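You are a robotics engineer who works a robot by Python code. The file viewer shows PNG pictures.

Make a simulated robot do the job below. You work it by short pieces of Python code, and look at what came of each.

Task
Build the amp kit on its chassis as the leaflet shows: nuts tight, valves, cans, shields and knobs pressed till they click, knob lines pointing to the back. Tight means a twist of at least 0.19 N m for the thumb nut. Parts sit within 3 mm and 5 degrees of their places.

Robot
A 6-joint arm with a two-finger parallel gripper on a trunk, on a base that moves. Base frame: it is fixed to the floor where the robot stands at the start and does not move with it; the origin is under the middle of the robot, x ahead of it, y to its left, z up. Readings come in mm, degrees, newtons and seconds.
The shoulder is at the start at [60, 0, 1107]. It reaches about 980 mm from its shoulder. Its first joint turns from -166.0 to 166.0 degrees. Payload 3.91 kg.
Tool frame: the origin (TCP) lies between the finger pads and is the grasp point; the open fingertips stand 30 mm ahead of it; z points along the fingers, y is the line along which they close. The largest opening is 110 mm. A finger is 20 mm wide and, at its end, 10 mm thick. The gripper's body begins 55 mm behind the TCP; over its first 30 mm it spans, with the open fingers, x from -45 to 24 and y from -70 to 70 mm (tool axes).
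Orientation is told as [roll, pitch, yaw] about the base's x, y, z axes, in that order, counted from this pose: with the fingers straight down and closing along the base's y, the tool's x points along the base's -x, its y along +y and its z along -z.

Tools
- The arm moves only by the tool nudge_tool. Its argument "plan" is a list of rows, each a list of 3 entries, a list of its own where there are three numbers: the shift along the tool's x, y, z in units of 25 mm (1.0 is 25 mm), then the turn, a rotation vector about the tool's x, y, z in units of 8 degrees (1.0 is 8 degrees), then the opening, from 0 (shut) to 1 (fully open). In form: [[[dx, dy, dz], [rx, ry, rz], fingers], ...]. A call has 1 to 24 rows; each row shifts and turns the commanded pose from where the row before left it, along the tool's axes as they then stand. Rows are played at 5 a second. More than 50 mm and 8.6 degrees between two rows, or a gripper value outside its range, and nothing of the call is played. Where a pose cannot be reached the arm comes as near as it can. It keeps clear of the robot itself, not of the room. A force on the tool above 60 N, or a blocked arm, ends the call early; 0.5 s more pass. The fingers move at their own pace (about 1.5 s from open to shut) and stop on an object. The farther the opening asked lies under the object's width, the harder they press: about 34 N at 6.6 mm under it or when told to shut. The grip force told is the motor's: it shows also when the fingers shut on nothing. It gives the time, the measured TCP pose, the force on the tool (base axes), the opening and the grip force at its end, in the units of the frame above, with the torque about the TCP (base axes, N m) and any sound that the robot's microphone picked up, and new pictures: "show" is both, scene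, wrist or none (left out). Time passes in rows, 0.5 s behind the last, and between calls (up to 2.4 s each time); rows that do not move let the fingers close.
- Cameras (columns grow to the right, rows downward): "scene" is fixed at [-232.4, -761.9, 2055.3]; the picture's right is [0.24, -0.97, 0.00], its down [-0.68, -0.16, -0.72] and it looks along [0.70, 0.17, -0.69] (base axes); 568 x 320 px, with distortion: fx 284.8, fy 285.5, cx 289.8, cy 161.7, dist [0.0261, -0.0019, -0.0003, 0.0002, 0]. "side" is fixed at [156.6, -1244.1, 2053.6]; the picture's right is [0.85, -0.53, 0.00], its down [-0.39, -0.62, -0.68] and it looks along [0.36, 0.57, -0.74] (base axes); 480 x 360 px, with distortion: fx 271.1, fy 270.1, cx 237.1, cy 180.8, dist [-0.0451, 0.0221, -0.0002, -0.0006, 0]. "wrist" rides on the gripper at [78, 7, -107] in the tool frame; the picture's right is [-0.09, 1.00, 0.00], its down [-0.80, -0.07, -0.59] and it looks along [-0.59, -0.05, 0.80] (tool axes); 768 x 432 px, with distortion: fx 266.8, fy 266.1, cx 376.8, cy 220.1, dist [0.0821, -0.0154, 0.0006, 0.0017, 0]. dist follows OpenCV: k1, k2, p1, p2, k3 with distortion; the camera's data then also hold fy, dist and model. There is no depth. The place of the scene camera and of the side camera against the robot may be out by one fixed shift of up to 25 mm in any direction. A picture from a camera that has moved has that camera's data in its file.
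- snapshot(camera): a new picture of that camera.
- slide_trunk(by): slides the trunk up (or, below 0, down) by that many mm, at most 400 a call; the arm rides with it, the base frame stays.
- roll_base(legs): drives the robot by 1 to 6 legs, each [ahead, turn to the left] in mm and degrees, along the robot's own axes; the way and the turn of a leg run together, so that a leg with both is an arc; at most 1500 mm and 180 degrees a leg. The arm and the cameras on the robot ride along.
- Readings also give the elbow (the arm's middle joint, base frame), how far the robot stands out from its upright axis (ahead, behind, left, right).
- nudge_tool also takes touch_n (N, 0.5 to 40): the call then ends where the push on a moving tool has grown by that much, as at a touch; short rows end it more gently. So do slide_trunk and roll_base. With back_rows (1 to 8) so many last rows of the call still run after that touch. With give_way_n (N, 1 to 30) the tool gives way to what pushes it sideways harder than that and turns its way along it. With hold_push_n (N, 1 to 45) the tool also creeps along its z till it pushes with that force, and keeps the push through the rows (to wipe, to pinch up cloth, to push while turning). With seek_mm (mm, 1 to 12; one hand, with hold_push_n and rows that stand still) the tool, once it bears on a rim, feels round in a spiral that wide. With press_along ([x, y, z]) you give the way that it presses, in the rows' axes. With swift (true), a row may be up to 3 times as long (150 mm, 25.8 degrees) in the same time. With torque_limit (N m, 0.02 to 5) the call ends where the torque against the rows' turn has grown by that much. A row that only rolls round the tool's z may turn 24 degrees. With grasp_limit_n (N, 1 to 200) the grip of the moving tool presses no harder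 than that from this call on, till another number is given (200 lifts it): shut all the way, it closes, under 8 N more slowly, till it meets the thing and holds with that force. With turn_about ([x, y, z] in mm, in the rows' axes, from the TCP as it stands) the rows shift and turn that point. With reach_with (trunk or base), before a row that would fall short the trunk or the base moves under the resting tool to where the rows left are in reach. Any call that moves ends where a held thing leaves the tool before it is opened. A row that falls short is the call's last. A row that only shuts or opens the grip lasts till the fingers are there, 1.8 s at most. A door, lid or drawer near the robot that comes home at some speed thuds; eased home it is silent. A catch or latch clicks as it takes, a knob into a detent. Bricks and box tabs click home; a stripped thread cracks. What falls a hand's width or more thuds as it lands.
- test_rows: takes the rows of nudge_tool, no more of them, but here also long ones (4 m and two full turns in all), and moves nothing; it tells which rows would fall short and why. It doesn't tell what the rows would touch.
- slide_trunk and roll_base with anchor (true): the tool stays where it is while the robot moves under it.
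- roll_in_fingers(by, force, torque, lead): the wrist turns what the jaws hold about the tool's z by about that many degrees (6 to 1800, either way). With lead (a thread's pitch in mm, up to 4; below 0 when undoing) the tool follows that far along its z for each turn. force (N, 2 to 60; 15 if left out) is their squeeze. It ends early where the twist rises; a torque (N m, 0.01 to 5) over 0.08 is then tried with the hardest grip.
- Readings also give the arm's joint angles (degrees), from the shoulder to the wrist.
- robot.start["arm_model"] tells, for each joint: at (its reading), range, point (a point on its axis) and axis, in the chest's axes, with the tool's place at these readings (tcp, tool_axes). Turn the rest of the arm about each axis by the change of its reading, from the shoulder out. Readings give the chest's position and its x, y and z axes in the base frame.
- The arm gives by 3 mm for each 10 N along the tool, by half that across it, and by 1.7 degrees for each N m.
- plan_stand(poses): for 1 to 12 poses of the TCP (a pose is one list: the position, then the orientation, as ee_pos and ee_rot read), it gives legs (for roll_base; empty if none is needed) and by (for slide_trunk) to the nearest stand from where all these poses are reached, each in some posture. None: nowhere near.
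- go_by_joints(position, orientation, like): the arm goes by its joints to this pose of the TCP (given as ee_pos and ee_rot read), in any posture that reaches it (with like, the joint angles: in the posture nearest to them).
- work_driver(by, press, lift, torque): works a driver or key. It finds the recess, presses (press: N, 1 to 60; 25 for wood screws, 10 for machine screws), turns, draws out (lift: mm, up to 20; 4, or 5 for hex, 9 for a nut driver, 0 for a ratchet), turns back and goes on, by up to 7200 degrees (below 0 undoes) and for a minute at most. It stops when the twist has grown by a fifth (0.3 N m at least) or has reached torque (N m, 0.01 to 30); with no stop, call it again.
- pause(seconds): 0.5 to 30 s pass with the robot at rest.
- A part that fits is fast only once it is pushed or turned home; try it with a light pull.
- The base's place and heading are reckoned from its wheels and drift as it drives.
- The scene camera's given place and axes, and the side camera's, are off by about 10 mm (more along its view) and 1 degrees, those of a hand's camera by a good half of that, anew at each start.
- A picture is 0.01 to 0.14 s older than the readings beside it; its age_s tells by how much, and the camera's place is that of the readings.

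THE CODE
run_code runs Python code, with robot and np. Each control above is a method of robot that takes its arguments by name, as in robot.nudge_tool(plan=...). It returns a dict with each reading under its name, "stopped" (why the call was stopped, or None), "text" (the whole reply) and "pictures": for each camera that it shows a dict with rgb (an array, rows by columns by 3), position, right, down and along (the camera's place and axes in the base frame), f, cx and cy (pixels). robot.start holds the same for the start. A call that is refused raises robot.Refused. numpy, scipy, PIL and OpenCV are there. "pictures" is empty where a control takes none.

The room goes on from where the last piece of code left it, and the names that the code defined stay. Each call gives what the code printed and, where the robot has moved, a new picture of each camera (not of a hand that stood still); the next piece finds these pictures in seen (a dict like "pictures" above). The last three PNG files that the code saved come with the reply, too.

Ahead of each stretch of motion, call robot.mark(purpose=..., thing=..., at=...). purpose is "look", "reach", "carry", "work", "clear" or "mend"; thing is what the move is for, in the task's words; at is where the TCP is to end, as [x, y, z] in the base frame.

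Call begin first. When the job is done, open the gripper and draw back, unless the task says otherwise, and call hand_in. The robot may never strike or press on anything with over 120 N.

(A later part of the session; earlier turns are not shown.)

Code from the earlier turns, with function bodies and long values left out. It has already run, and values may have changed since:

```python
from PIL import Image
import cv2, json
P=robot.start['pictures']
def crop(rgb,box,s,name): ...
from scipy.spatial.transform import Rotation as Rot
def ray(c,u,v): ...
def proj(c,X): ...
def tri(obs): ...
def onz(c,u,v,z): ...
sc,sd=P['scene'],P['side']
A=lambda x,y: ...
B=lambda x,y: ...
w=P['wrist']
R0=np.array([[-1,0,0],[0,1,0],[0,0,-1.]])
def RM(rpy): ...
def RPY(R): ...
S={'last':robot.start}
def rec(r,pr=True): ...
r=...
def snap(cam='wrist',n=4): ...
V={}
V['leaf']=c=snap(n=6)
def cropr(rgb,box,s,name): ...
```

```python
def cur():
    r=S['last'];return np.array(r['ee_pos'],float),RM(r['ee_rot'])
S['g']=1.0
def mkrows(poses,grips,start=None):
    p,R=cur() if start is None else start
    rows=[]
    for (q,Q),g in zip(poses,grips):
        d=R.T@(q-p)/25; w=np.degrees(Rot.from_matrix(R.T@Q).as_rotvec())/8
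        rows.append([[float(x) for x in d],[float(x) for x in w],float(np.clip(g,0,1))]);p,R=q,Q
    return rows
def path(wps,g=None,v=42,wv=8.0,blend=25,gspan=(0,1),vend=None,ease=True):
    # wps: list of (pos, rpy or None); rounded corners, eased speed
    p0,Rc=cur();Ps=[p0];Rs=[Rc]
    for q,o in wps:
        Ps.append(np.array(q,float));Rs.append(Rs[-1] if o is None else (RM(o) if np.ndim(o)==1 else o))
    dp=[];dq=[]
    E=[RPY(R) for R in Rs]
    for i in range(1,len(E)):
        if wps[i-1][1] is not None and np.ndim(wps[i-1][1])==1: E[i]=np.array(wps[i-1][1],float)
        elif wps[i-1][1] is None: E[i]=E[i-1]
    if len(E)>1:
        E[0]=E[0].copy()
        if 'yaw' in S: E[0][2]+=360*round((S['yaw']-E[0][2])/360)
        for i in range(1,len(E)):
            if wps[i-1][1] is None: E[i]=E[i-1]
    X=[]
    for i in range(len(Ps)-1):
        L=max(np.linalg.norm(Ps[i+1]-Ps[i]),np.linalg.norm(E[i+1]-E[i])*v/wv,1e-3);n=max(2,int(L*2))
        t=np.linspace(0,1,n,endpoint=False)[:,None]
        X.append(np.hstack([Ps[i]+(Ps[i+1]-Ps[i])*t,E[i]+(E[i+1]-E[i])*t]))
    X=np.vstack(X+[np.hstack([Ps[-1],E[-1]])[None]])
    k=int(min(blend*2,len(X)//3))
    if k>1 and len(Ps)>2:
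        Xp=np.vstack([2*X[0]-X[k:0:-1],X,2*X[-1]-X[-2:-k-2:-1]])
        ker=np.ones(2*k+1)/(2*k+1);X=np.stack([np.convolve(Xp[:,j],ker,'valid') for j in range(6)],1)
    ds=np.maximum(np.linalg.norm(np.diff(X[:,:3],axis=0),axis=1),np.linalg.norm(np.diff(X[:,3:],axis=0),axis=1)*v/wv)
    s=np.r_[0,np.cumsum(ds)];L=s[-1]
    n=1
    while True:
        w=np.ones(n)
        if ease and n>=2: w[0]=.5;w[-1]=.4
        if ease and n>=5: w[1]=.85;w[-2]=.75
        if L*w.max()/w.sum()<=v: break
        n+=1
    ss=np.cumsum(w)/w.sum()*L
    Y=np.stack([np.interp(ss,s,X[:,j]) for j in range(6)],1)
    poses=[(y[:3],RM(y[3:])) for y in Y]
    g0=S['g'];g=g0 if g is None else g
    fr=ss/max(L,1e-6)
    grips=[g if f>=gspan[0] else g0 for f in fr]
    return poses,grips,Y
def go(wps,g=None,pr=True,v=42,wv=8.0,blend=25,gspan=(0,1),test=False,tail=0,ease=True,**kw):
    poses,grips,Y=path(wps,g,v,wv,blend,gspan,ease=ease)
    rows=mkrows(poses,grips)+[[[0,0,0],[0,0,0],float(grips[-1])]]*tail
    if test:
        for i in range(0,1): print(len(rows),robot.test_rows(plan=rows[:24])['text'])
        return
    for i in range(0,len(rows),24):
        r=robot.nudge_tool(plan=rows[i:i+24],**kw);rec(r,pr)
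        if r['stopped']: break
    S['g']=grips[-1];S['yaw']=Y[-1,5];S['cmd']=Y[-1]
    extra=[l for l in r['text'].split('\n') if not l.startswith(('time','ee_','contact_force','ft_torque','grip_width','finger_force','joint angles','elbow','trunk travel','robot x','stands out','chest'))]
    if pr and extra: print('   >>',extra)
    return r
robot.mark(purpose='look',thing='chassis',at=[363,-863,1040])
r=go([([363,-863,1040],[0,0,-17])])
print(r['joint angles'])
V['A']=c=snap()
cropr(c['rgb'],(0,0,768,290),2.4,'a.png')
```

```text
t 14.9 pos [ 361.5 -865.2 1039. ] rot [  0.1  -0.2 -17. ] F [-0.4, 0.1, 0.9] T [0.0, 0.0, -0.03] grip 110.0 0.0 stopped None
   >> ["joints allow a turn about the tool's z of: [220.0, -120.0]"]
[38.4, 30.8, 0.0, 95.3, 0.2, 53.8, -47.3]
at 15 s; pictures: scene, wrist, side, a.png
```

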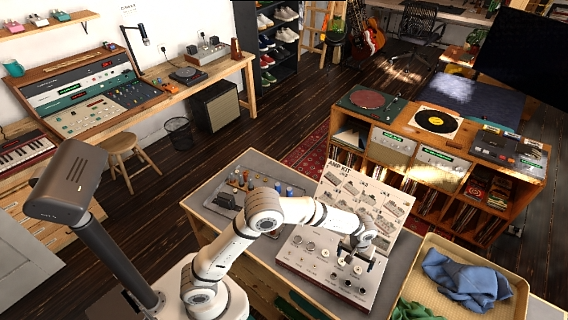

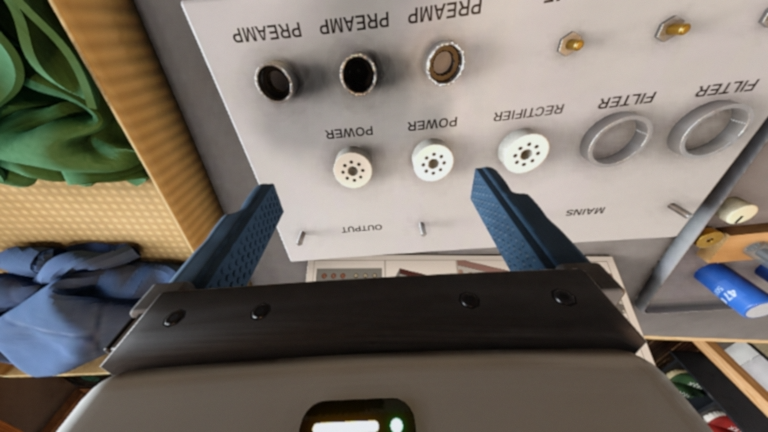

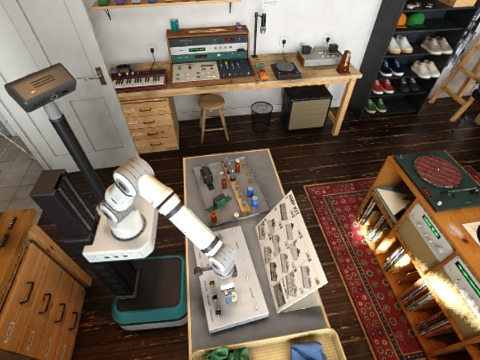

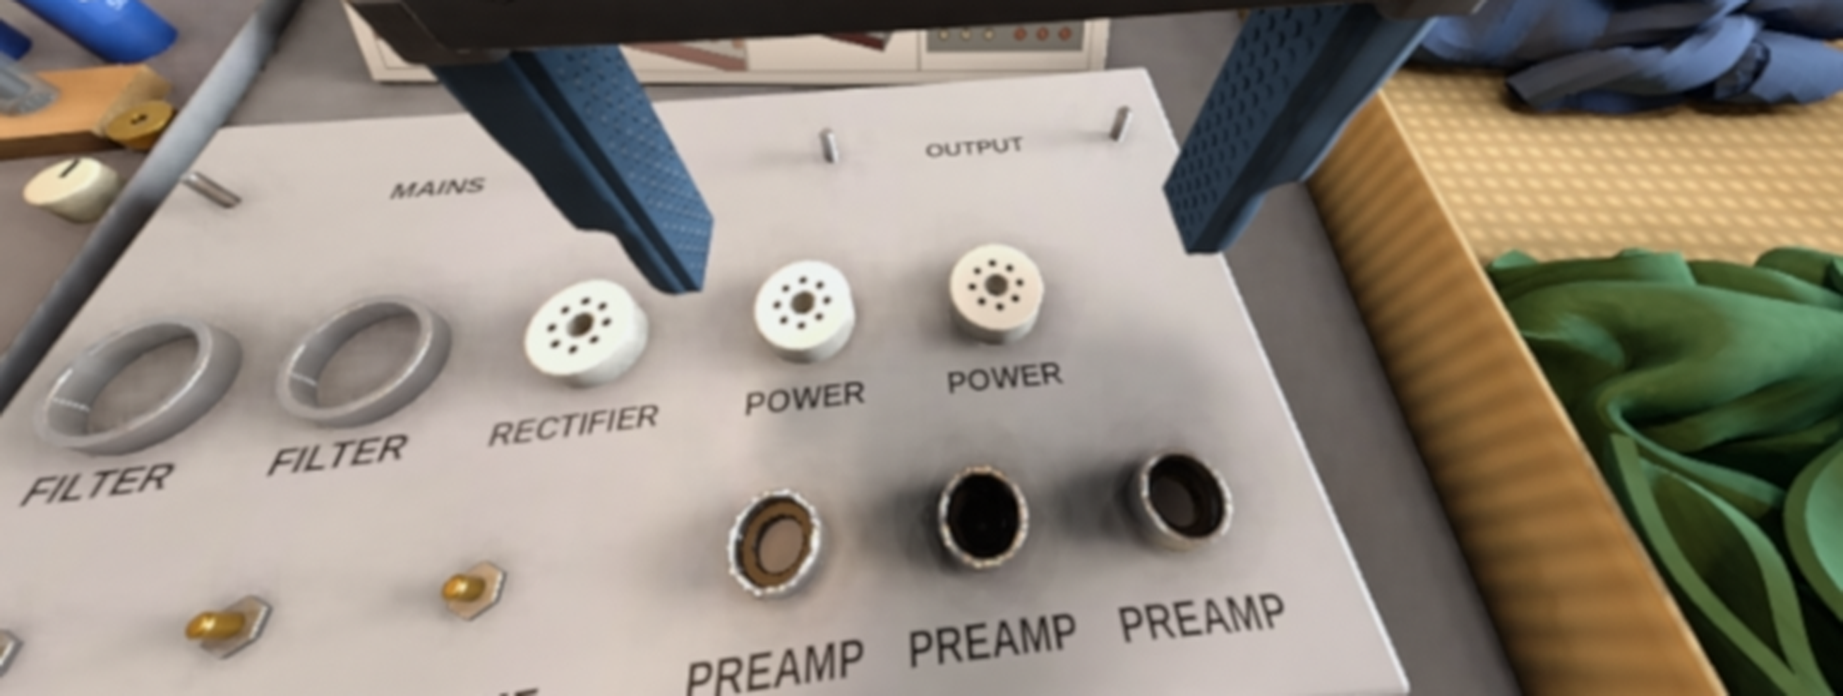

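```python
cropr(V['A']['rgb'],(240,25,560,255),5,'a.png')
robot.mark(purpose='look',thing='chassis',at=[425,-665,1040])
r=go([([425,-665,1040],[0,0,-17])])
V['B']=c=snap()
cropr(c['rgb'],(0,0,768,290),2.4,'b.png')
```

```text
t 16.8 pos [ 429.2 -663.6 1038.8] rot [ -0.1   0.4 -17.1] F [-0.8, -1.1, -0.4] T [0.01, -0.01, 0.02] grip 110.0 0.1 stopped None
   >> ["joints allow a turn about the tool's z of: [200.0, -140.0]"]
at 17 s; pictures: scene, wrist, side, a.png, b.png
```

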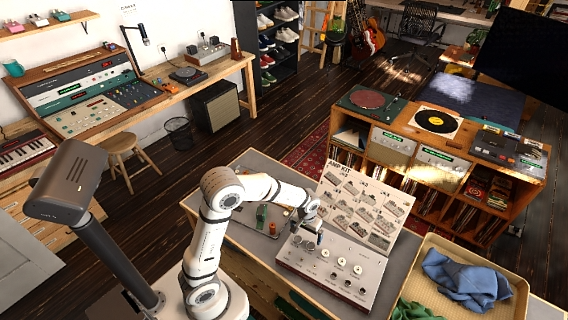

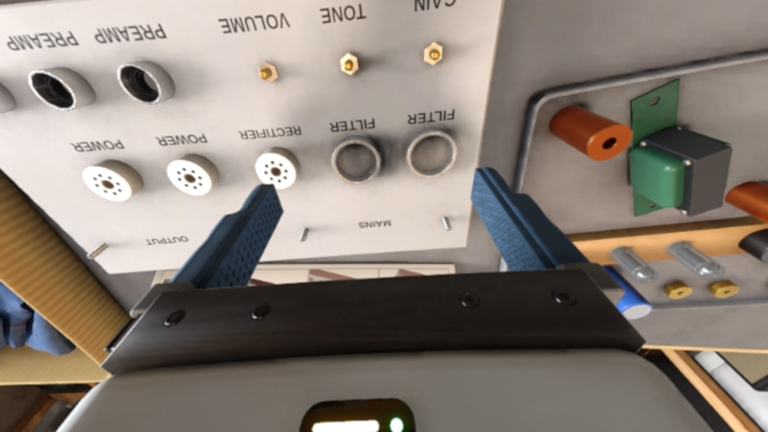

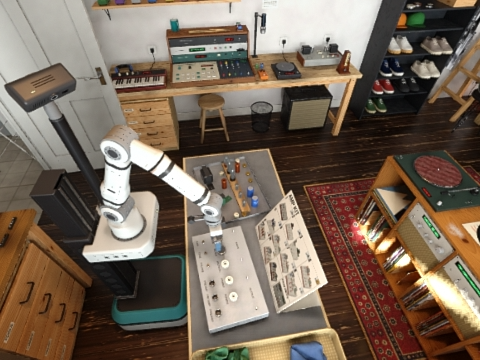

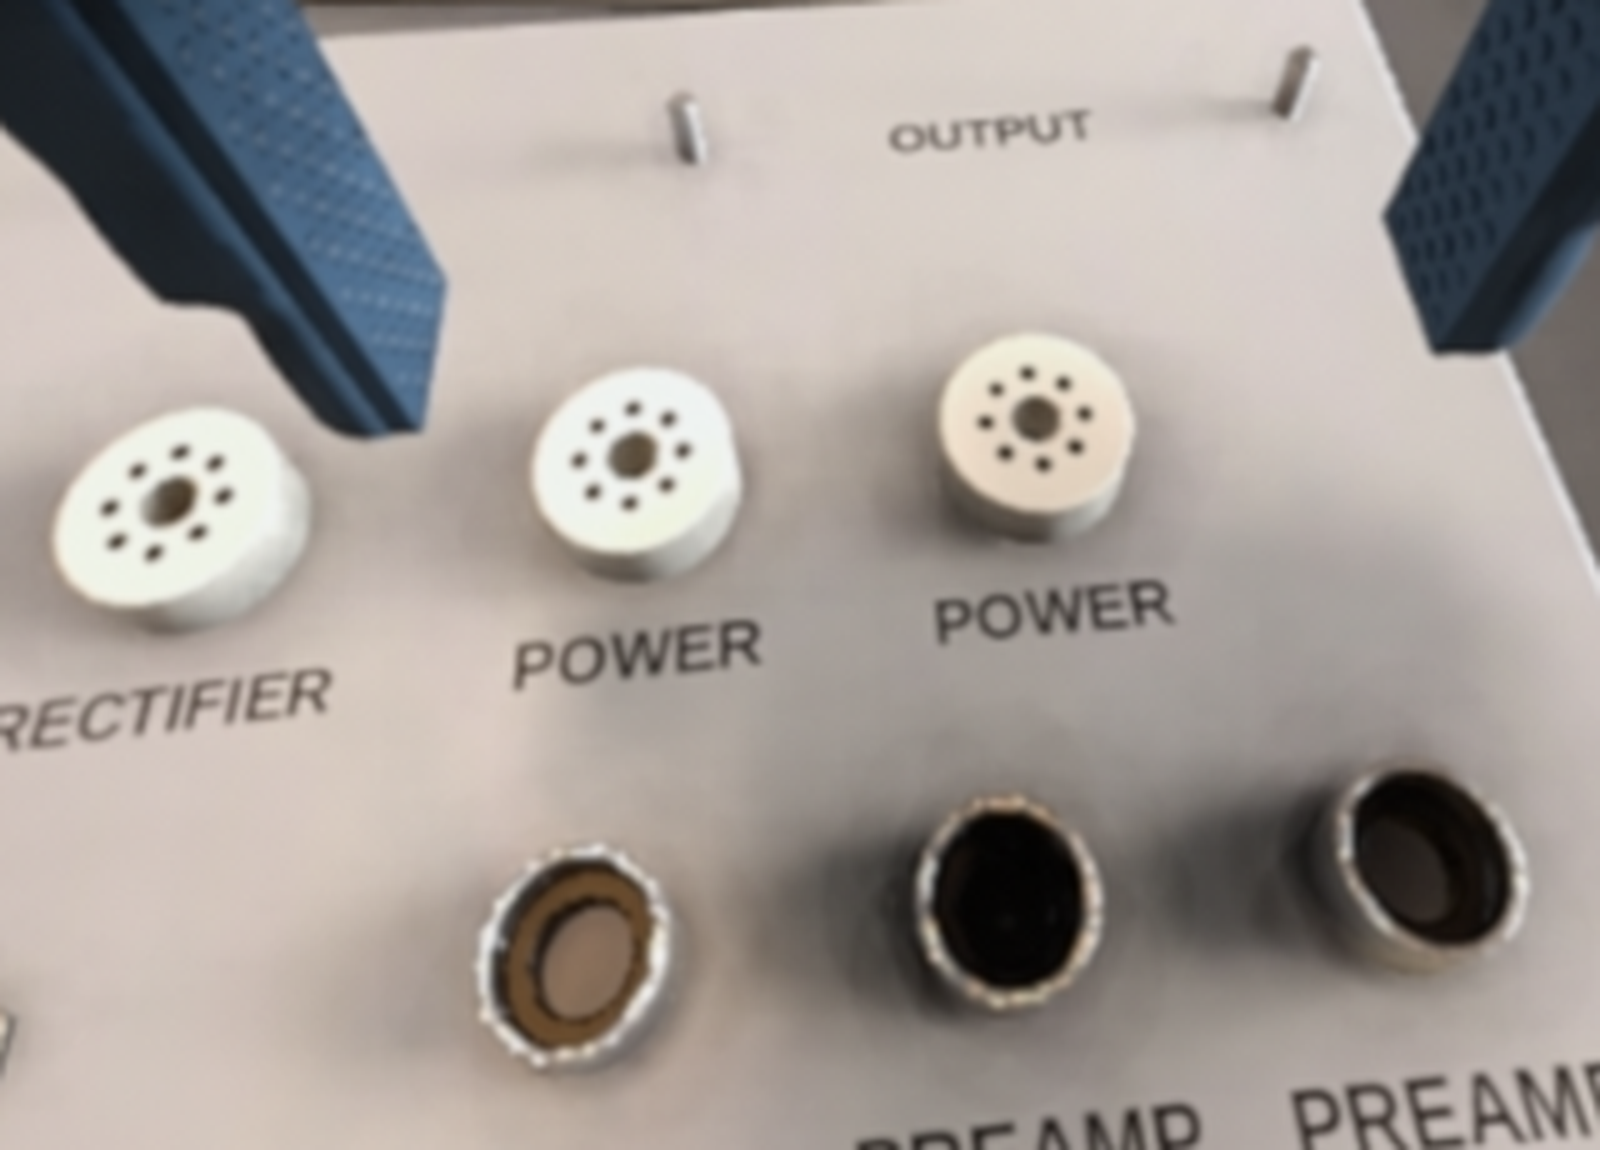

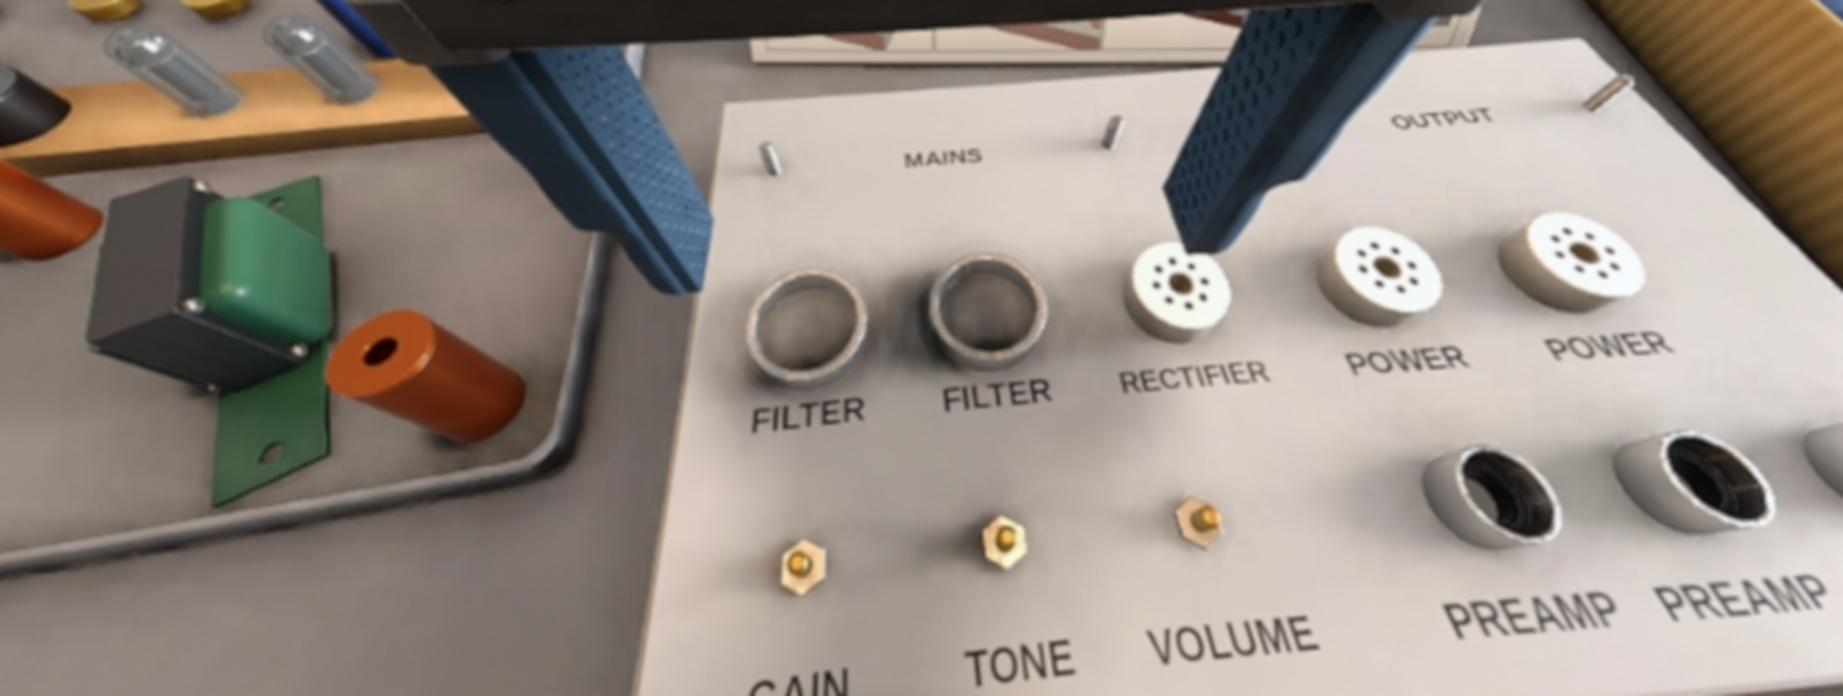

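```python
np.set_printoptions(precision=2,suppress=True)
r=robot.snapshot(camera='wrist');print(r.keys());print(r['text'])
def camtool(c,p,rpy):
    R=RM(rpy);return R.T@(c['position']-p),R.T@np.stack([c['right'],c['down'],c['along']],1)
with np.printoptions(precision=4):
    for k,c in V.items(): print(k,c['position'],*camtool(c,*c['ee']))
    print(camtool(P['wrist'],np.array(robot.start['ee_pos']),robot.start['ee_rot']))
    print(seen['wrist']['position'])
```

```text
dict_keys(['stopped', 'text', 'taken', 'pictures'])
taken
leaf [ 360.8 -784.1 1168.7] [  76.8185    5.3555 -104.9061] [[-0.0883 -0.8006 -0.5928]
 [ 0.9961 -0.07   -0.0539]
 [ 0.0016 -0.5952  0.8036]]
A [ 289.2 -837.6 1146.2] [  76.8356    5.4431 -107.4595] [[-0.0889 -0.8008 -0.5923]
 [ 0.996  -0.0697 -0.0552]
 [ 0.0029 -0.5949  0.8038]]
B [ 357.5 -634.4 1145.4] [  77.8587    6.6413 -106.0708] [[-0.089  -0.8007 -0.5923]
 [ 0.996  -0.0703 -0.0547]
 [ 0.0021 -0.595   0.8038]]
(array([  77.9901,    5.7361, -106.7   ]), array([[-0.0895, -0.801 , -0.5919],
       [ 0.9959, -0.0711, -0.0546],
       [ 0.0017, -0.5945,  0.8041]]))
[ 357.5 -634.4 1145.4]
at 17 s; pictures: none, as the robot has not moved
```

```python
def meas():
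    r=S['last'];return np.array(r['ee_pos'],float),RM(r['ee_rot'])
S['C']=(np.array([427.5,-663.2,1040.]),RM([-0.1,0.2,-17.05]))
def cur(): return S['C']
LOG=[]
def go(wps,g=None,pr=True,v=42,wv=8.0,blend=25,gspan=(0,1),test=False,tail=0,ease=True,**kw):
    poses,grips,Y=path(wps,g,v,wv,blend,gspan,ease=ease)
    rows=mkrows(poses,grips)+[[[0,0,0],[0,0,0],float(grips[-1])]]*tail
    if test:
        print(len(rows),robot.test_rows(plan=rows[:24])['text']);return
    for i in range(0,len(rows),24):
        r=robot.nudge_tool(plan=rows[i:i+24],**kw);rec(r,pr)
        if r['stopped']: break
    S['g']=grips[-1];S['yaw']=Y[-1,5]
    if r['stopped'] or 'hold_push_n' in kw or 'give_way_n' in kw: S['C']=meas()
    else:
        S['C']=poses[-1];e=meas()[0]-S['C'][0];er=np.degrees(Rot.from_matrix(meas()[1]@S['C'][1].T).as_rotvec())
        LOG.append((Y[-1],e,er,r['joint angles']))
        if pr: print('   M-C',e,er)
    extra(r,pr)
    return r
def extra(r,pr=True):
    ex=[l for l in r['text'].split('\n') if not l.startswith(('time','ee_','contact_force','ft_torque','grip_width','finger_force','joint angles','elbow','trunk travel','robot x','stands out','chest'))]
    if pr and ex: print('   >>',ex)
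robot.mark(purpose='reach',thing='mains transformer',at=[590,-235,1040])
r=go([([600,-450,1060],[0,0,-17])])
V['C']=c=snap()
cropr(c['rgb'],(0,0,768,290),2.4,'a.png')
r=go([([590,-235,1040],[0,0,-17])])
V['D']=c=snap()
cropr(c['rgb'],(0,0,768,290),2.4,'b.png')
```

```text
t 18.9 pos [ 599.1 -448.6 1059. ] rot [ -0.2   0.1 -17.1] F [0.0, 0.8, -1.3] T [0.02, 0.01, 0.01] grip 110.0 0.1 stopped None
   M-C [-0.9  1.4 -1. ] [-0.16  0.15 -0.1 ]
   >> ["joints allow a turn about the tool's z of: [160.0, -180.0]"]
t 20.8 pos [ 590.3 -234.1 1040.3] rot [ -0.2   0.  -17.1] F [0.9, 1.0, -0.3] T [0.01, -0.01, 0.0] grip 110.0 0.1 stopped None
   M-C [0.3 0.9 0.3] [-0.19  0.06 -0.1 ]
   >> ["joints allow a turn about the tool's z of: [140.0, -200.0]"]
at 21 s; pictures: scene, wrist, side, a.png, b.png
```

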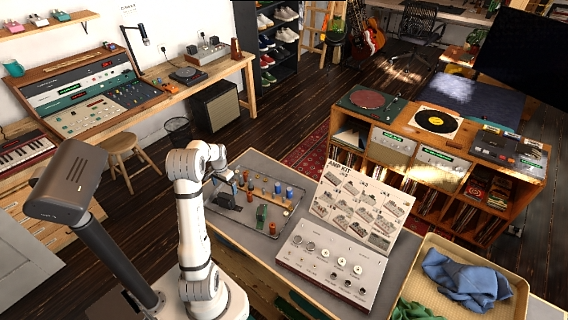

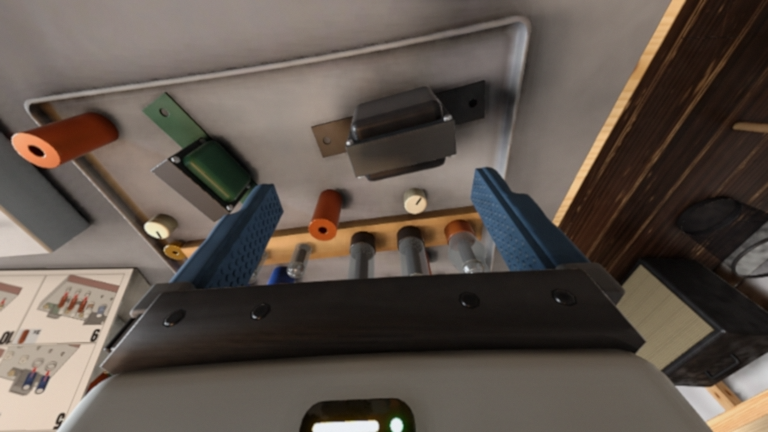

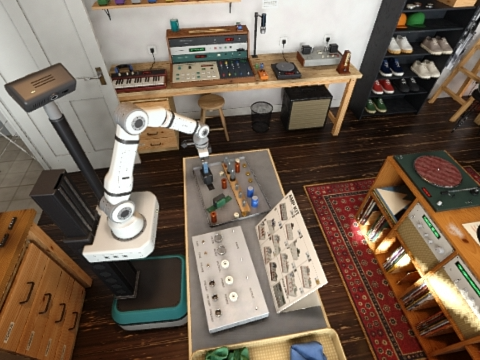

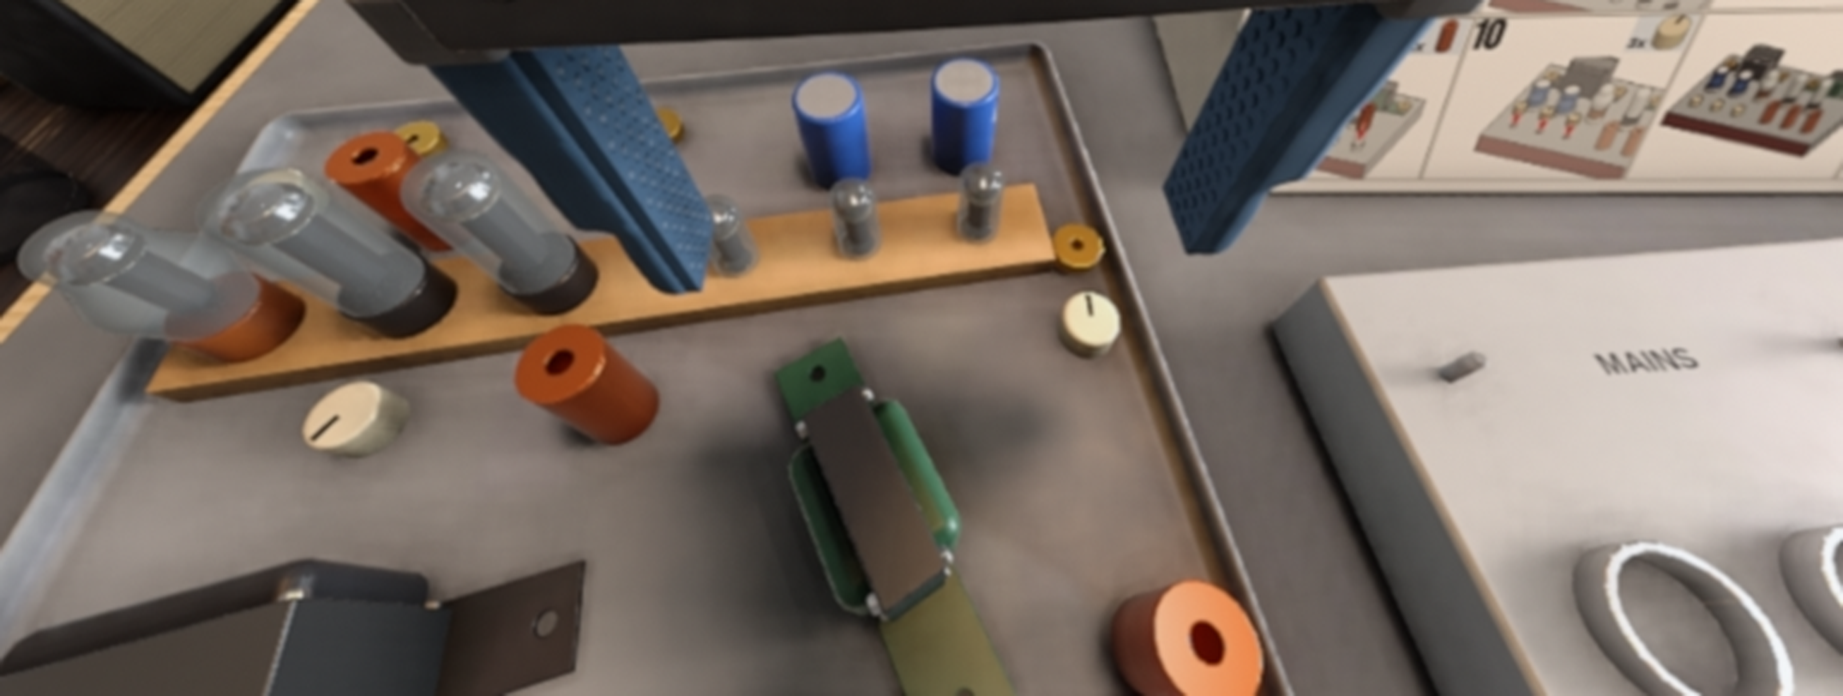

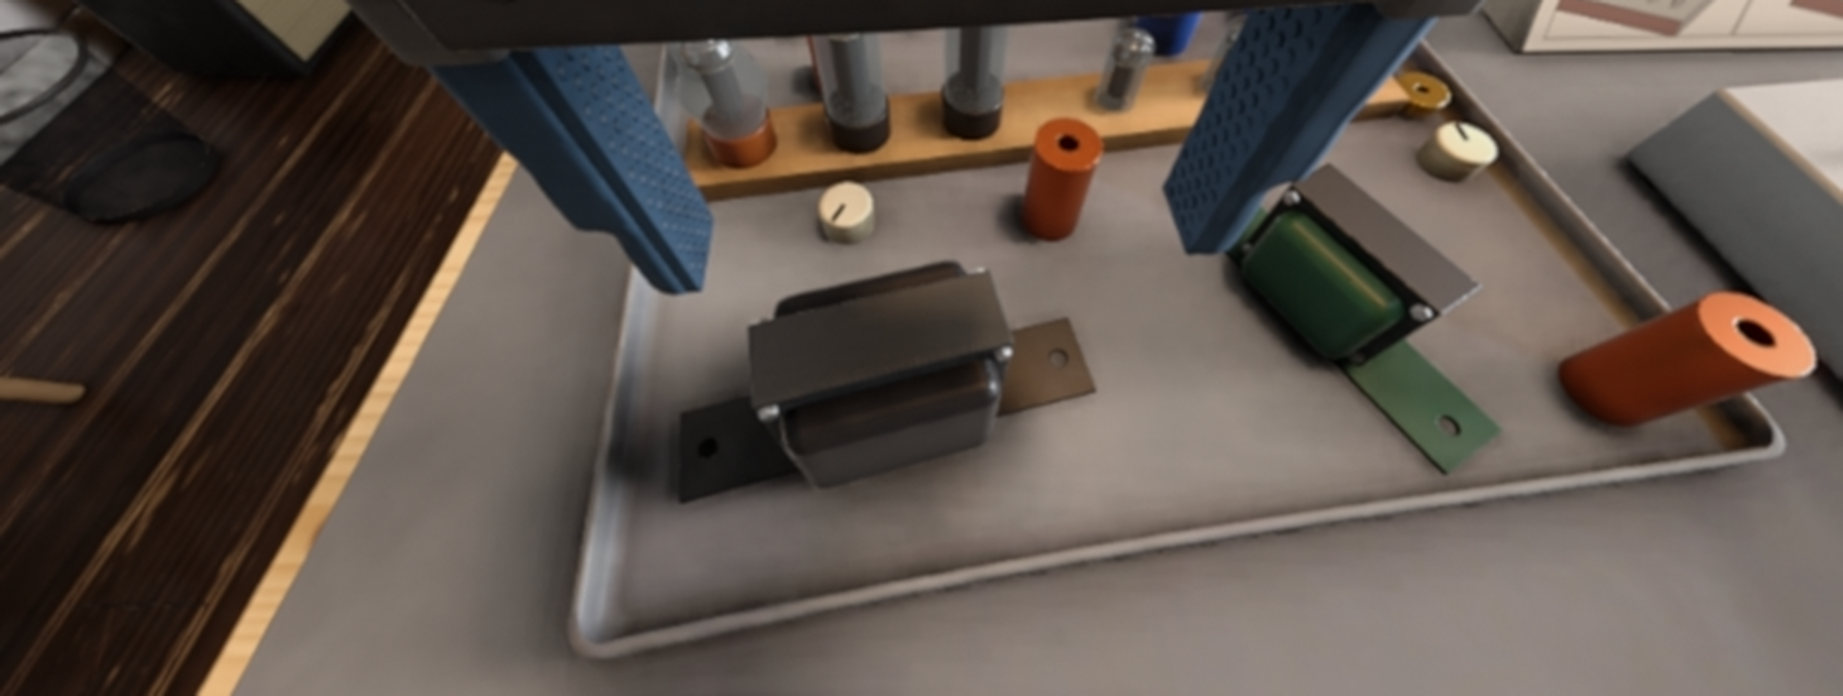

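```python
from PIL import ImageDraw
def q24(x,y): return (768-x/2.4-.5,290-y/2.4-.5)
OB={'A':dict(rect=(581,324),pow1=(804,301),pow2=(997,285),s4t=(1124,108),s4b=(1117,138),s3t=(827,130),s3b=(831,161),s1b=(236,202),s1t=(189,178),BR=(1144,68),k3=(452,590),k2=(197,629),pre1=(773,543),pre2=(983,517),pre3=(1185,497),n4=(139,119),kn1=(62,181)),
'B':dict(rect=(1181,283),pow1=(1387,267),pow2=(1585,252),s1t=(767,145),s1b=(773,172),s2t=(1117,118),s2b=(1109,147),s4t=(1629,78),s4b=(1589,107),BR=(1583,38),BL=(724,104),k1=(798,564),k2=(1006,537),k3=(1210,516),pre1=(1510,495),pre2=(1718,480),f1=(807,326),f2=(988,308),sh1=(380,351),gh1=(272,452),gh2=(275,203),gc1=(213,505),gc2=(329,455),gc3=(319,176)),
'C':dict(BL=(1322,279),s1b=(1447,373),s1t=(1478,360),n4=(1077,245),kn1=(1091,319),sh1=(1207,643),sh2=(559,361),gh2=(818,373),mh2=(545,623),mc1=(585,560),mc2=(575,672),kn2=(340,418),gc3=(843,338),gc4=(776,371),BLb=(1273,322)),
'D':dict(BL=(1718,92),BLb=(1627,160),n4=(1423,90),kn1=(1466,143),sh1=(1754,333),sh2=(1068,143),gh1=(1449,426),gc1=(1447,472),gc2=(1501,431),mh2=(1059,357),mh1=(708,447),mc1=(1069,317),mc2=(1096,391),mc3=(680,412),mc4=(681,502),kn2=(846,206))}
OB={k:{n:q24(*p) for n,p in d.items()} for k,d in OB.items()}
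def montage(items,name,h=10,s=9,cols=8,gain=True):
    W=(2*h)*s;rows=(len(items)+cols-1)//cols
    M=Image.new('RGB',(W*cols,W*rows))
    for i,(rgb,(u,v),lab) in enumerate(items):
        T=np.array([[-1/s,0,u+(W/2-.5)/s],[0,-1/s,v+(W/2-.5)/s]])
        p=cv2.warpAffine(rgb,T,(W,W),flags=cv2.INTER_CUBIC|cv2.WARP_INVERSE_MAP).astype(float)
        if gain: p=(p-p.min())*255/max(p.max()-p.min(),1)
        im=Image.fromarray(p.astype(np.uint8));d=ImageDraw.Draw(im);m=W/2-.5
        for a,b in((-30,-6),(6,30)):
            d.line([m+a,m,m+b,m],fill=(0,255,0));d.line([m,m+a,m,m+b],fill=(0,255,0))
        d.text((3,3),lab,fill=(255,0,255));M.paste(im,(i%cols*W,i//cols*W))
    M.save(name)
it=[(V[k]['rgb'],p,k+n) for k in OB for n,p in OB[k].items()]
montage(it[:40],'a.png');montage(it[40:],'b.png')
cropr(V['D']['rgb'],(160,150,600,300),4,'c.png')
```

```text
at 21 s; pictures: a.png, b.png, c.png
```

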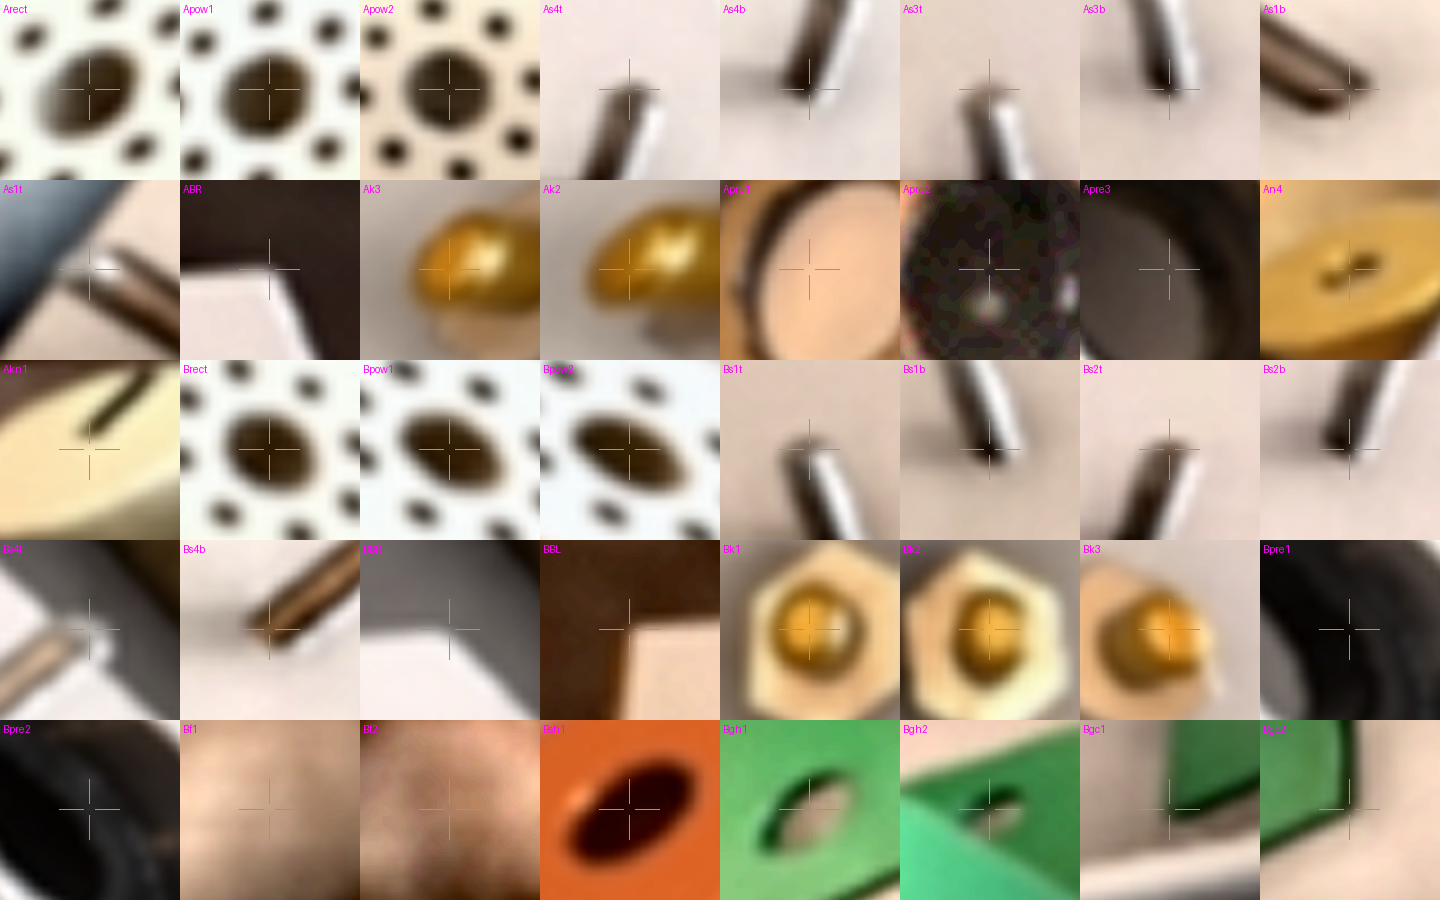

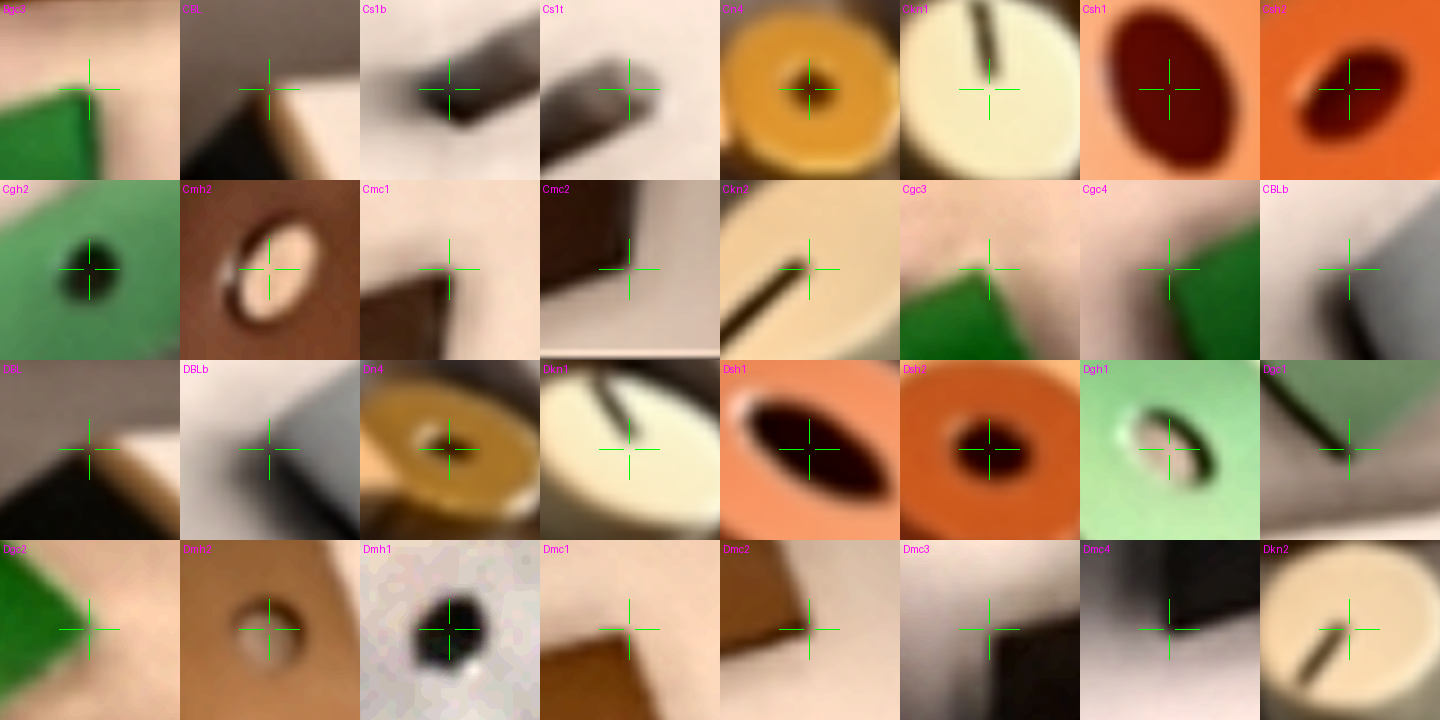

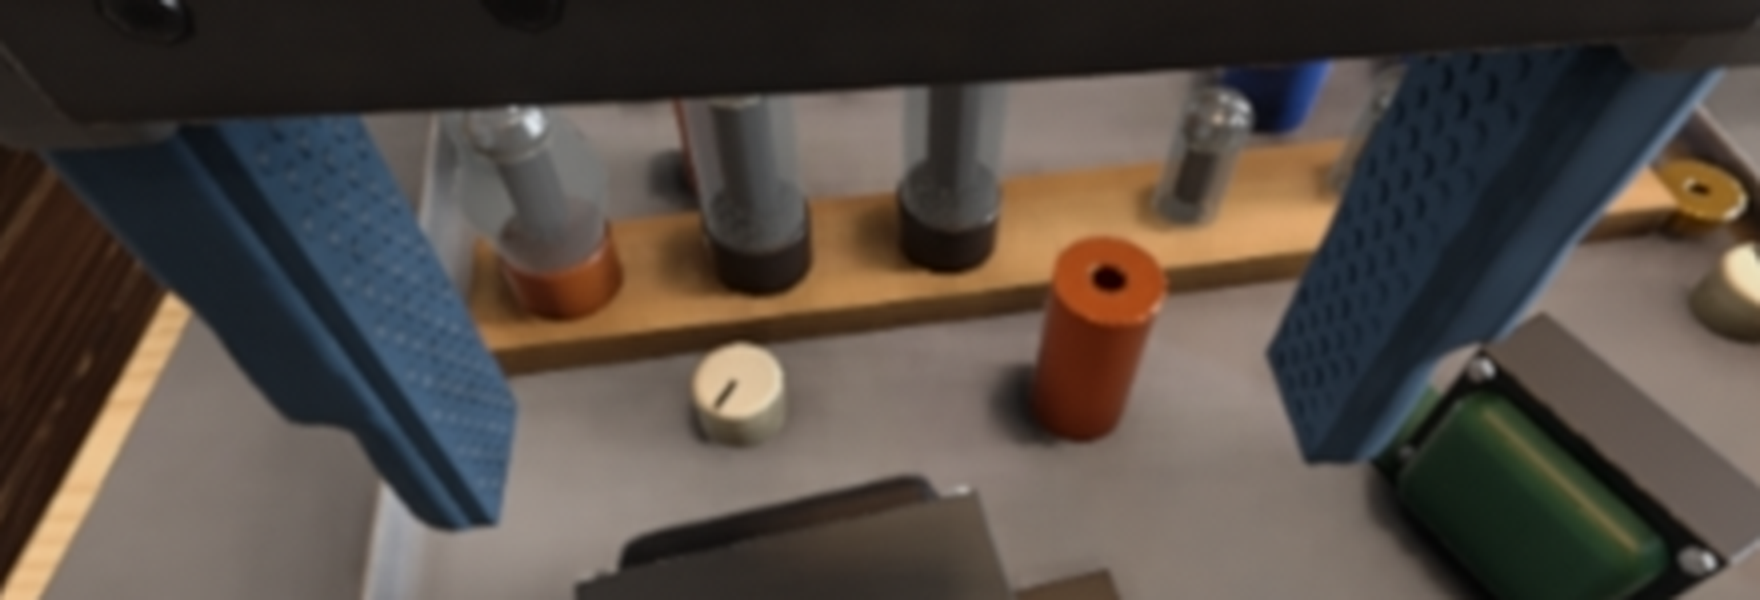

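```python
from scipy.optimize import least_squares
CT0=np.array([77.6,6.5,-106.6]);CR0=Rot.from_matrix(np.mean([camtool(c,*c['ee'])[1] for c in V.values()],0)).as_matrix()
HE={'t':CT0.copy(),'R':CR0.copy()}
def tcp_of(c):
    # TCP pose from the two noisy readings (ee_pos and camera place)
    Rc=np.stack([c['right'],c['down'],c['along']],1);R=Rot.from_matrix(Rc@CR0.T).as_matrix()
    return (c['position']-R@CT0+c['ee'][0])/2,R
def mkcam(c,p,R,t=None,Rc=None):
    t=HE['t'] if t is None else t;Rc=HE['R'] if Rc is None else Rc
    d=dict(c);M=R@Rc;d.update(position=p+R@t,right=M[:,0],down=M[:,1],along=M[:,2]);return d
q4=lambda x,y:(600-x/4-.5,300-y/4-.5)
FING=[((-1,55),q4(517,405)),((1,55),q4(497,525)),((-1,-55),q4(1267,354)),((1,-55),q4(1308,462))]
rv=lambda w:Rot.from_rotvec(np.radians(w)).as_matrix()
def BA(OB,same=(),sig={},fing=True,prn=True,known={}):
    vs=list(OB);cnt={}
    for k in vs:
        for n in OB[k]: cnt[n]=cnt.get(n,0)+1
    names=[n for n in cnt if cnt[n]>1]
    T={k:tcp_of(V[k]) for k in vs}
    X0=[tri([(mkcam(V[k],*T[k]),*OB[k][n]) for k in vs if n in OB[k]])[0] for n in names]
    x0=np.r_[np.zeros(7+6*len(vs)),np.ravel(X0)]
    def un(x):
        t=CT0+x[:3];Rc=rv(x[3:6])@CR0
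        TT={k:(T[k][0]+x[7+6*i:10+6*i],rv(x[10+6*i:13+6*i])@T[k][1]) for i,k in enumerate(vs)}
        X=dict(zip(names,x[7+6*len(vs):].reshape(-1,3)))
        return t,Rc,TT,X
    def res(x,det=False):
        t,Rc,TT,X=un(x);r=[x[:3]/4,x[3:6]/.6,[x[6]/1.]];D={}
        for i,k in enumerate(vs):
            r+=[x[7+6*i:10+6*i]/.6,x[10+6*i:13+6*i]/.15]
            cam=mkcam(V[k],*TT[k],t,Rc);ns=[n for n in OB[k] if n in X]
            e=proj(cam,[X[n] for n in ns])-np.array([OB[k][n] for n in ns]);D[k]=dict(zip(ns,e))
            r.append((e/np.array([sig.get(n,.5) for n in ns])[:,None]).ravel())
        if fing:
            cam=mkcam(V['A'],np.zeros(3),np.eye(3),t,Rc)
            e=proj(cam,[[a*(10+x[6]),b,30] for (a,b),_ in FING])-np.array([p for _,p in FING]);D['fing']=dict(enumerate(e));r.append(e.ravel()/1.0)
        for g,s in same:
            z=np.array([X[n][2] for n in g if n in X]);r.append((z-z.mean())/s)
        return D if det else np.concatenate(r)
    s=least_squares(res,x0,loss='soft_l1',f_scale=1.5)
    t,Rc,TT,X=un(s.x)
    if prn:
        sd_=np.sqrt(np.diag(np.linalg.inv(s.jac.T@s.jac)))
        print('cost',s.cost,'dt',s.x[:3],sd_[:3],'dr',s.x[3:6],sd_[3:6],'w',s.x[6])
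        for i,k in enumerate(vs): print(k,s.x[7+6*i:13+6*i])
        for k,d in res(s.x,True).items(): print(k,{n:e.round(1).tolist() for n,e in d.items() if np.abs(e).max()>.7 or k=='fing'})
    return t,Rc,TT,X
same=[(['rect','pow1','pow2'],.1),(['BL','BR'],.3),(['s1b','s4b','BL','BR'],.8),(['gh1','gh2','gc1','gc2','gc3','mh2','mc1','mc2'],.4),(['sh1','sh2'],.2),(['kn1','kn2'],.3),(['k2','k3'],.3),(['pre1','pre2'],.3)]
sig={n:1. for n in ['s1b','s1t','s4b','s4t','k2','k3','pre1','pre2','kn1','kn2','BLb']}
t,Rc,TT,X=BA(OB,same,sig)
for n in X: print(n,X[n])
```

```text
cost 15.697269275017423 dt [-0.59  1.92  4.89] [0.76 0.47 0.78] dr [-0.03 -0.16 -0.32] [0.12 0.27 0.11] w -0.6538396301611934
A [ 0.15  0.1   0.04  0.07 -0.02  0.03]
B [-0.58  0.1  -0.22  0.03  0.09  0.01]
C [ 0.9  -0.27 -0.01 -0.01 -0.12 -0.04]
D [-0.32  0.06  0.19 -0.11  0.04  0.01]
A {'k3': [0.0, 0.7], 'k2': [0.1, 0.8]}
B {'s1b': [-1.7, 0.7], 'k2': [-0.1, -0.9], 'k3': [0.0, -0.8]}
C {'BLb': [-0.5, -1.2]}
D {'BLb': [0.5, 1.4]}
fing {0: [0.1, -0.0], 1: [-0.2, 0.1], 2: [0.0, 0.3], 3: [0.2, -0.4]}
rect [ 422.44 -754.81  925.46]
pow1 [ 401.57 -827.4   925.45]
pow2 [ 381.56 -895.01  925.46]
s4t [ 435.44 -980.49  930.88]
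s4b [ 435.76 -981.86  910.65]
s1b [ 537.86 -629.8   911.13]
s1t [ 537.32 -629.07  929.42]
BR [  469.23 -1018.33   910.91]
k3 [ 356.9  -719.28  923.4 ]
k2 [ 373.59 -661.27  923.39]
pre1 [ 332.32 -801.57  926.62]
pre2 [ 315.56 -859.35  926.59]
n4 [ 652.76 -545.84  874.63]
kn1 [ 614.34 -530.58  878.95]
BL [ 585.42 -616.01  910.76]
sh1 [ 503.34 -493.12  923.13]
gh1 [ 513.55 -424.    863.96]
gh2 [ 642.8  -405.51  863.87]
gc1 [ 501.01 -409.07  864.01]
gc2 [ 505.12 -441.94  863.36]
gc3 [ 654.3  -421.05  863.74]
sh2 [ 660.55 -322.81  923.12]
mh2 [ 593.19 -291.93  863.93]
mc1 [ 607.93 -305.49  863.8 ]
mc2 [ 574.7  -300.61  863.56]
kn2 [ 693.88 -226.61  878.99]
BLb [ 585.07 -616.74  862.06]
at 21 s; pictures: none, as the robot has not moved
```

```python
HE['t'],HE['R']=t,Rc
CAM={k:mkcam(V[k],*TT[k]) for k in TT}
def frame(h): h=np.radians(h);return np.array([np.cos(h),np.sin(h),0]),np.array([-np.sin(h),np.cos(h),0])
PSI=-16.2;ea,eb=frame(PSI)
O=np.array([0,0,0.]);O[:2]=X['rect'][:2]
def ab(p): d=np.array(p)-O;return np.array([d@ea,d@eb,p[2]])
def W(a,b,z): return O+a*ea+b*eb+np.array([0,0,z])
for n in ['rect','pow1','pow2','s1t','s1b','s4t','s4b','k2','k3','pre1','pre2','BL','BR']: print(n,ab(X[n]))
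def ortho(cam,c,half,s,h=PSI,grid=10,gain=False,lab=None,circ=()):
    ha,hb=(half,half) if np.isscalar(half) else half
    a,b=frame(h);H=int(2*ha*s);Wd=int(2*hb*s)
    ii,jj=np.mgrid[:H,:Wd];Pw=np.array(c)+((H/2-.5-ii)/s)[...,None]*a+((Wd/2-.5-jj)/s)[...,None]*b
    uv=proj(cam,Pw.reshape(-1,3)).reshape(H,Wd,2).astype(np.float32)
    im=cv2.remap(cam['rgb'],uv[...,0],uv[...,1],cv2.INTER_CUBIC).astype(float)
    if gain is True: im=(im-im.min())*255/(im.max()-im.min())
    elif gain: im=255*(im.clip(0)/255)**gain
    im=Image.fromarray(im.clip(0,255).astype(np.uint8));d=ImageDraw.Draw(im)
    if grid:
        for i in np.arange(-int(ha/grid),int(ha/grid)+1)*grid:
            for j in np.arange(-int(hb/grid),int(hb/grid)+1)*grid:
                x,y=Wd/2-.5-j*s,H/2-.5-i*s;k=6 if i==0 and j==0 else 2
                d.line([x-k,y,x+k,y],fill=(0,255,0));d.line([x,y-k,x,y+k],fill=(0,255,0))
    for r_ in circ:
        for th in np.radians(np.arange(0,360,6)): d.point([Wd/2-.5+r_*s*np.cos(th),H/2-.5+r_*s*np.sin(th)],fill=(255,0,255))
    if lab: d.text((3,3),lab,fill=(255,0,255))
    return im
def sheet(ims,name,cols):
    w=max(i.width for i in ims);h=max(i.height for i in ims);M=Image.new('RGB',(w*cols,h*((len(ims)+cols-1)//cols)))
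    for i,m in enumerate(ims): M.paste(m,(i%cols*w,i//cols*h))
    M.save(name)
print(onz(CAM['D'],*OB['D']['mh1'],863.9),onz(CAM['D'],*OB['D']['mh2'],863.9))
h1=onz(CAM['D'],*OB['D']['mh1'],863.9);h2=X['mh2'];mc=(h1+h2)/2;d=h1-h2;mh=np.degrees(np.arctan2(-d[0],d[1]));print(mc,mh,np.linalg.norm(d))
sheet([ortho(CAM['D'],mc,(45,100),6,mh,gain=.6),ortho(CAM['D'],mc+[0,0,62],(45,100),6,mh,gain=.6)],'a.png',1)
sheet([ortho(CAM[k],W(10,-20,910.8),(125,215),3.5) for k in 'AB'],'b.png',1)
```

```text
rect [  0.     0.   925.46]
pow1 [  0.21 -75.53 925.45]
pow2 [  -0.15 -146.04  925.46]
s1t [ 75.23 152.8  929.42]
s1b [ 75.96 152.24 911.13]
s4t [  75.44 -213.09  930.88]
s4b [  76.13 -214.32  910.65]
k2 [-73.01  76.2  923.39]
k3 [-72.86  15.83 923.4 ]
pre1 [-73.5  -70.04 926.62]
pre2 [ -73.47 -130.2   926.59]
BL [117.78 178.76 910.76]
BR [ 118.45 -240.01  910.91]
[ 613.97 -144.3   863.9 ] [ 593.32 -292.32  863.9 ]
[ 603.58 -218.11  863.91] -8.01215869618311 149.0782331267194
at 21 s; pictures: a.png, b.png
```

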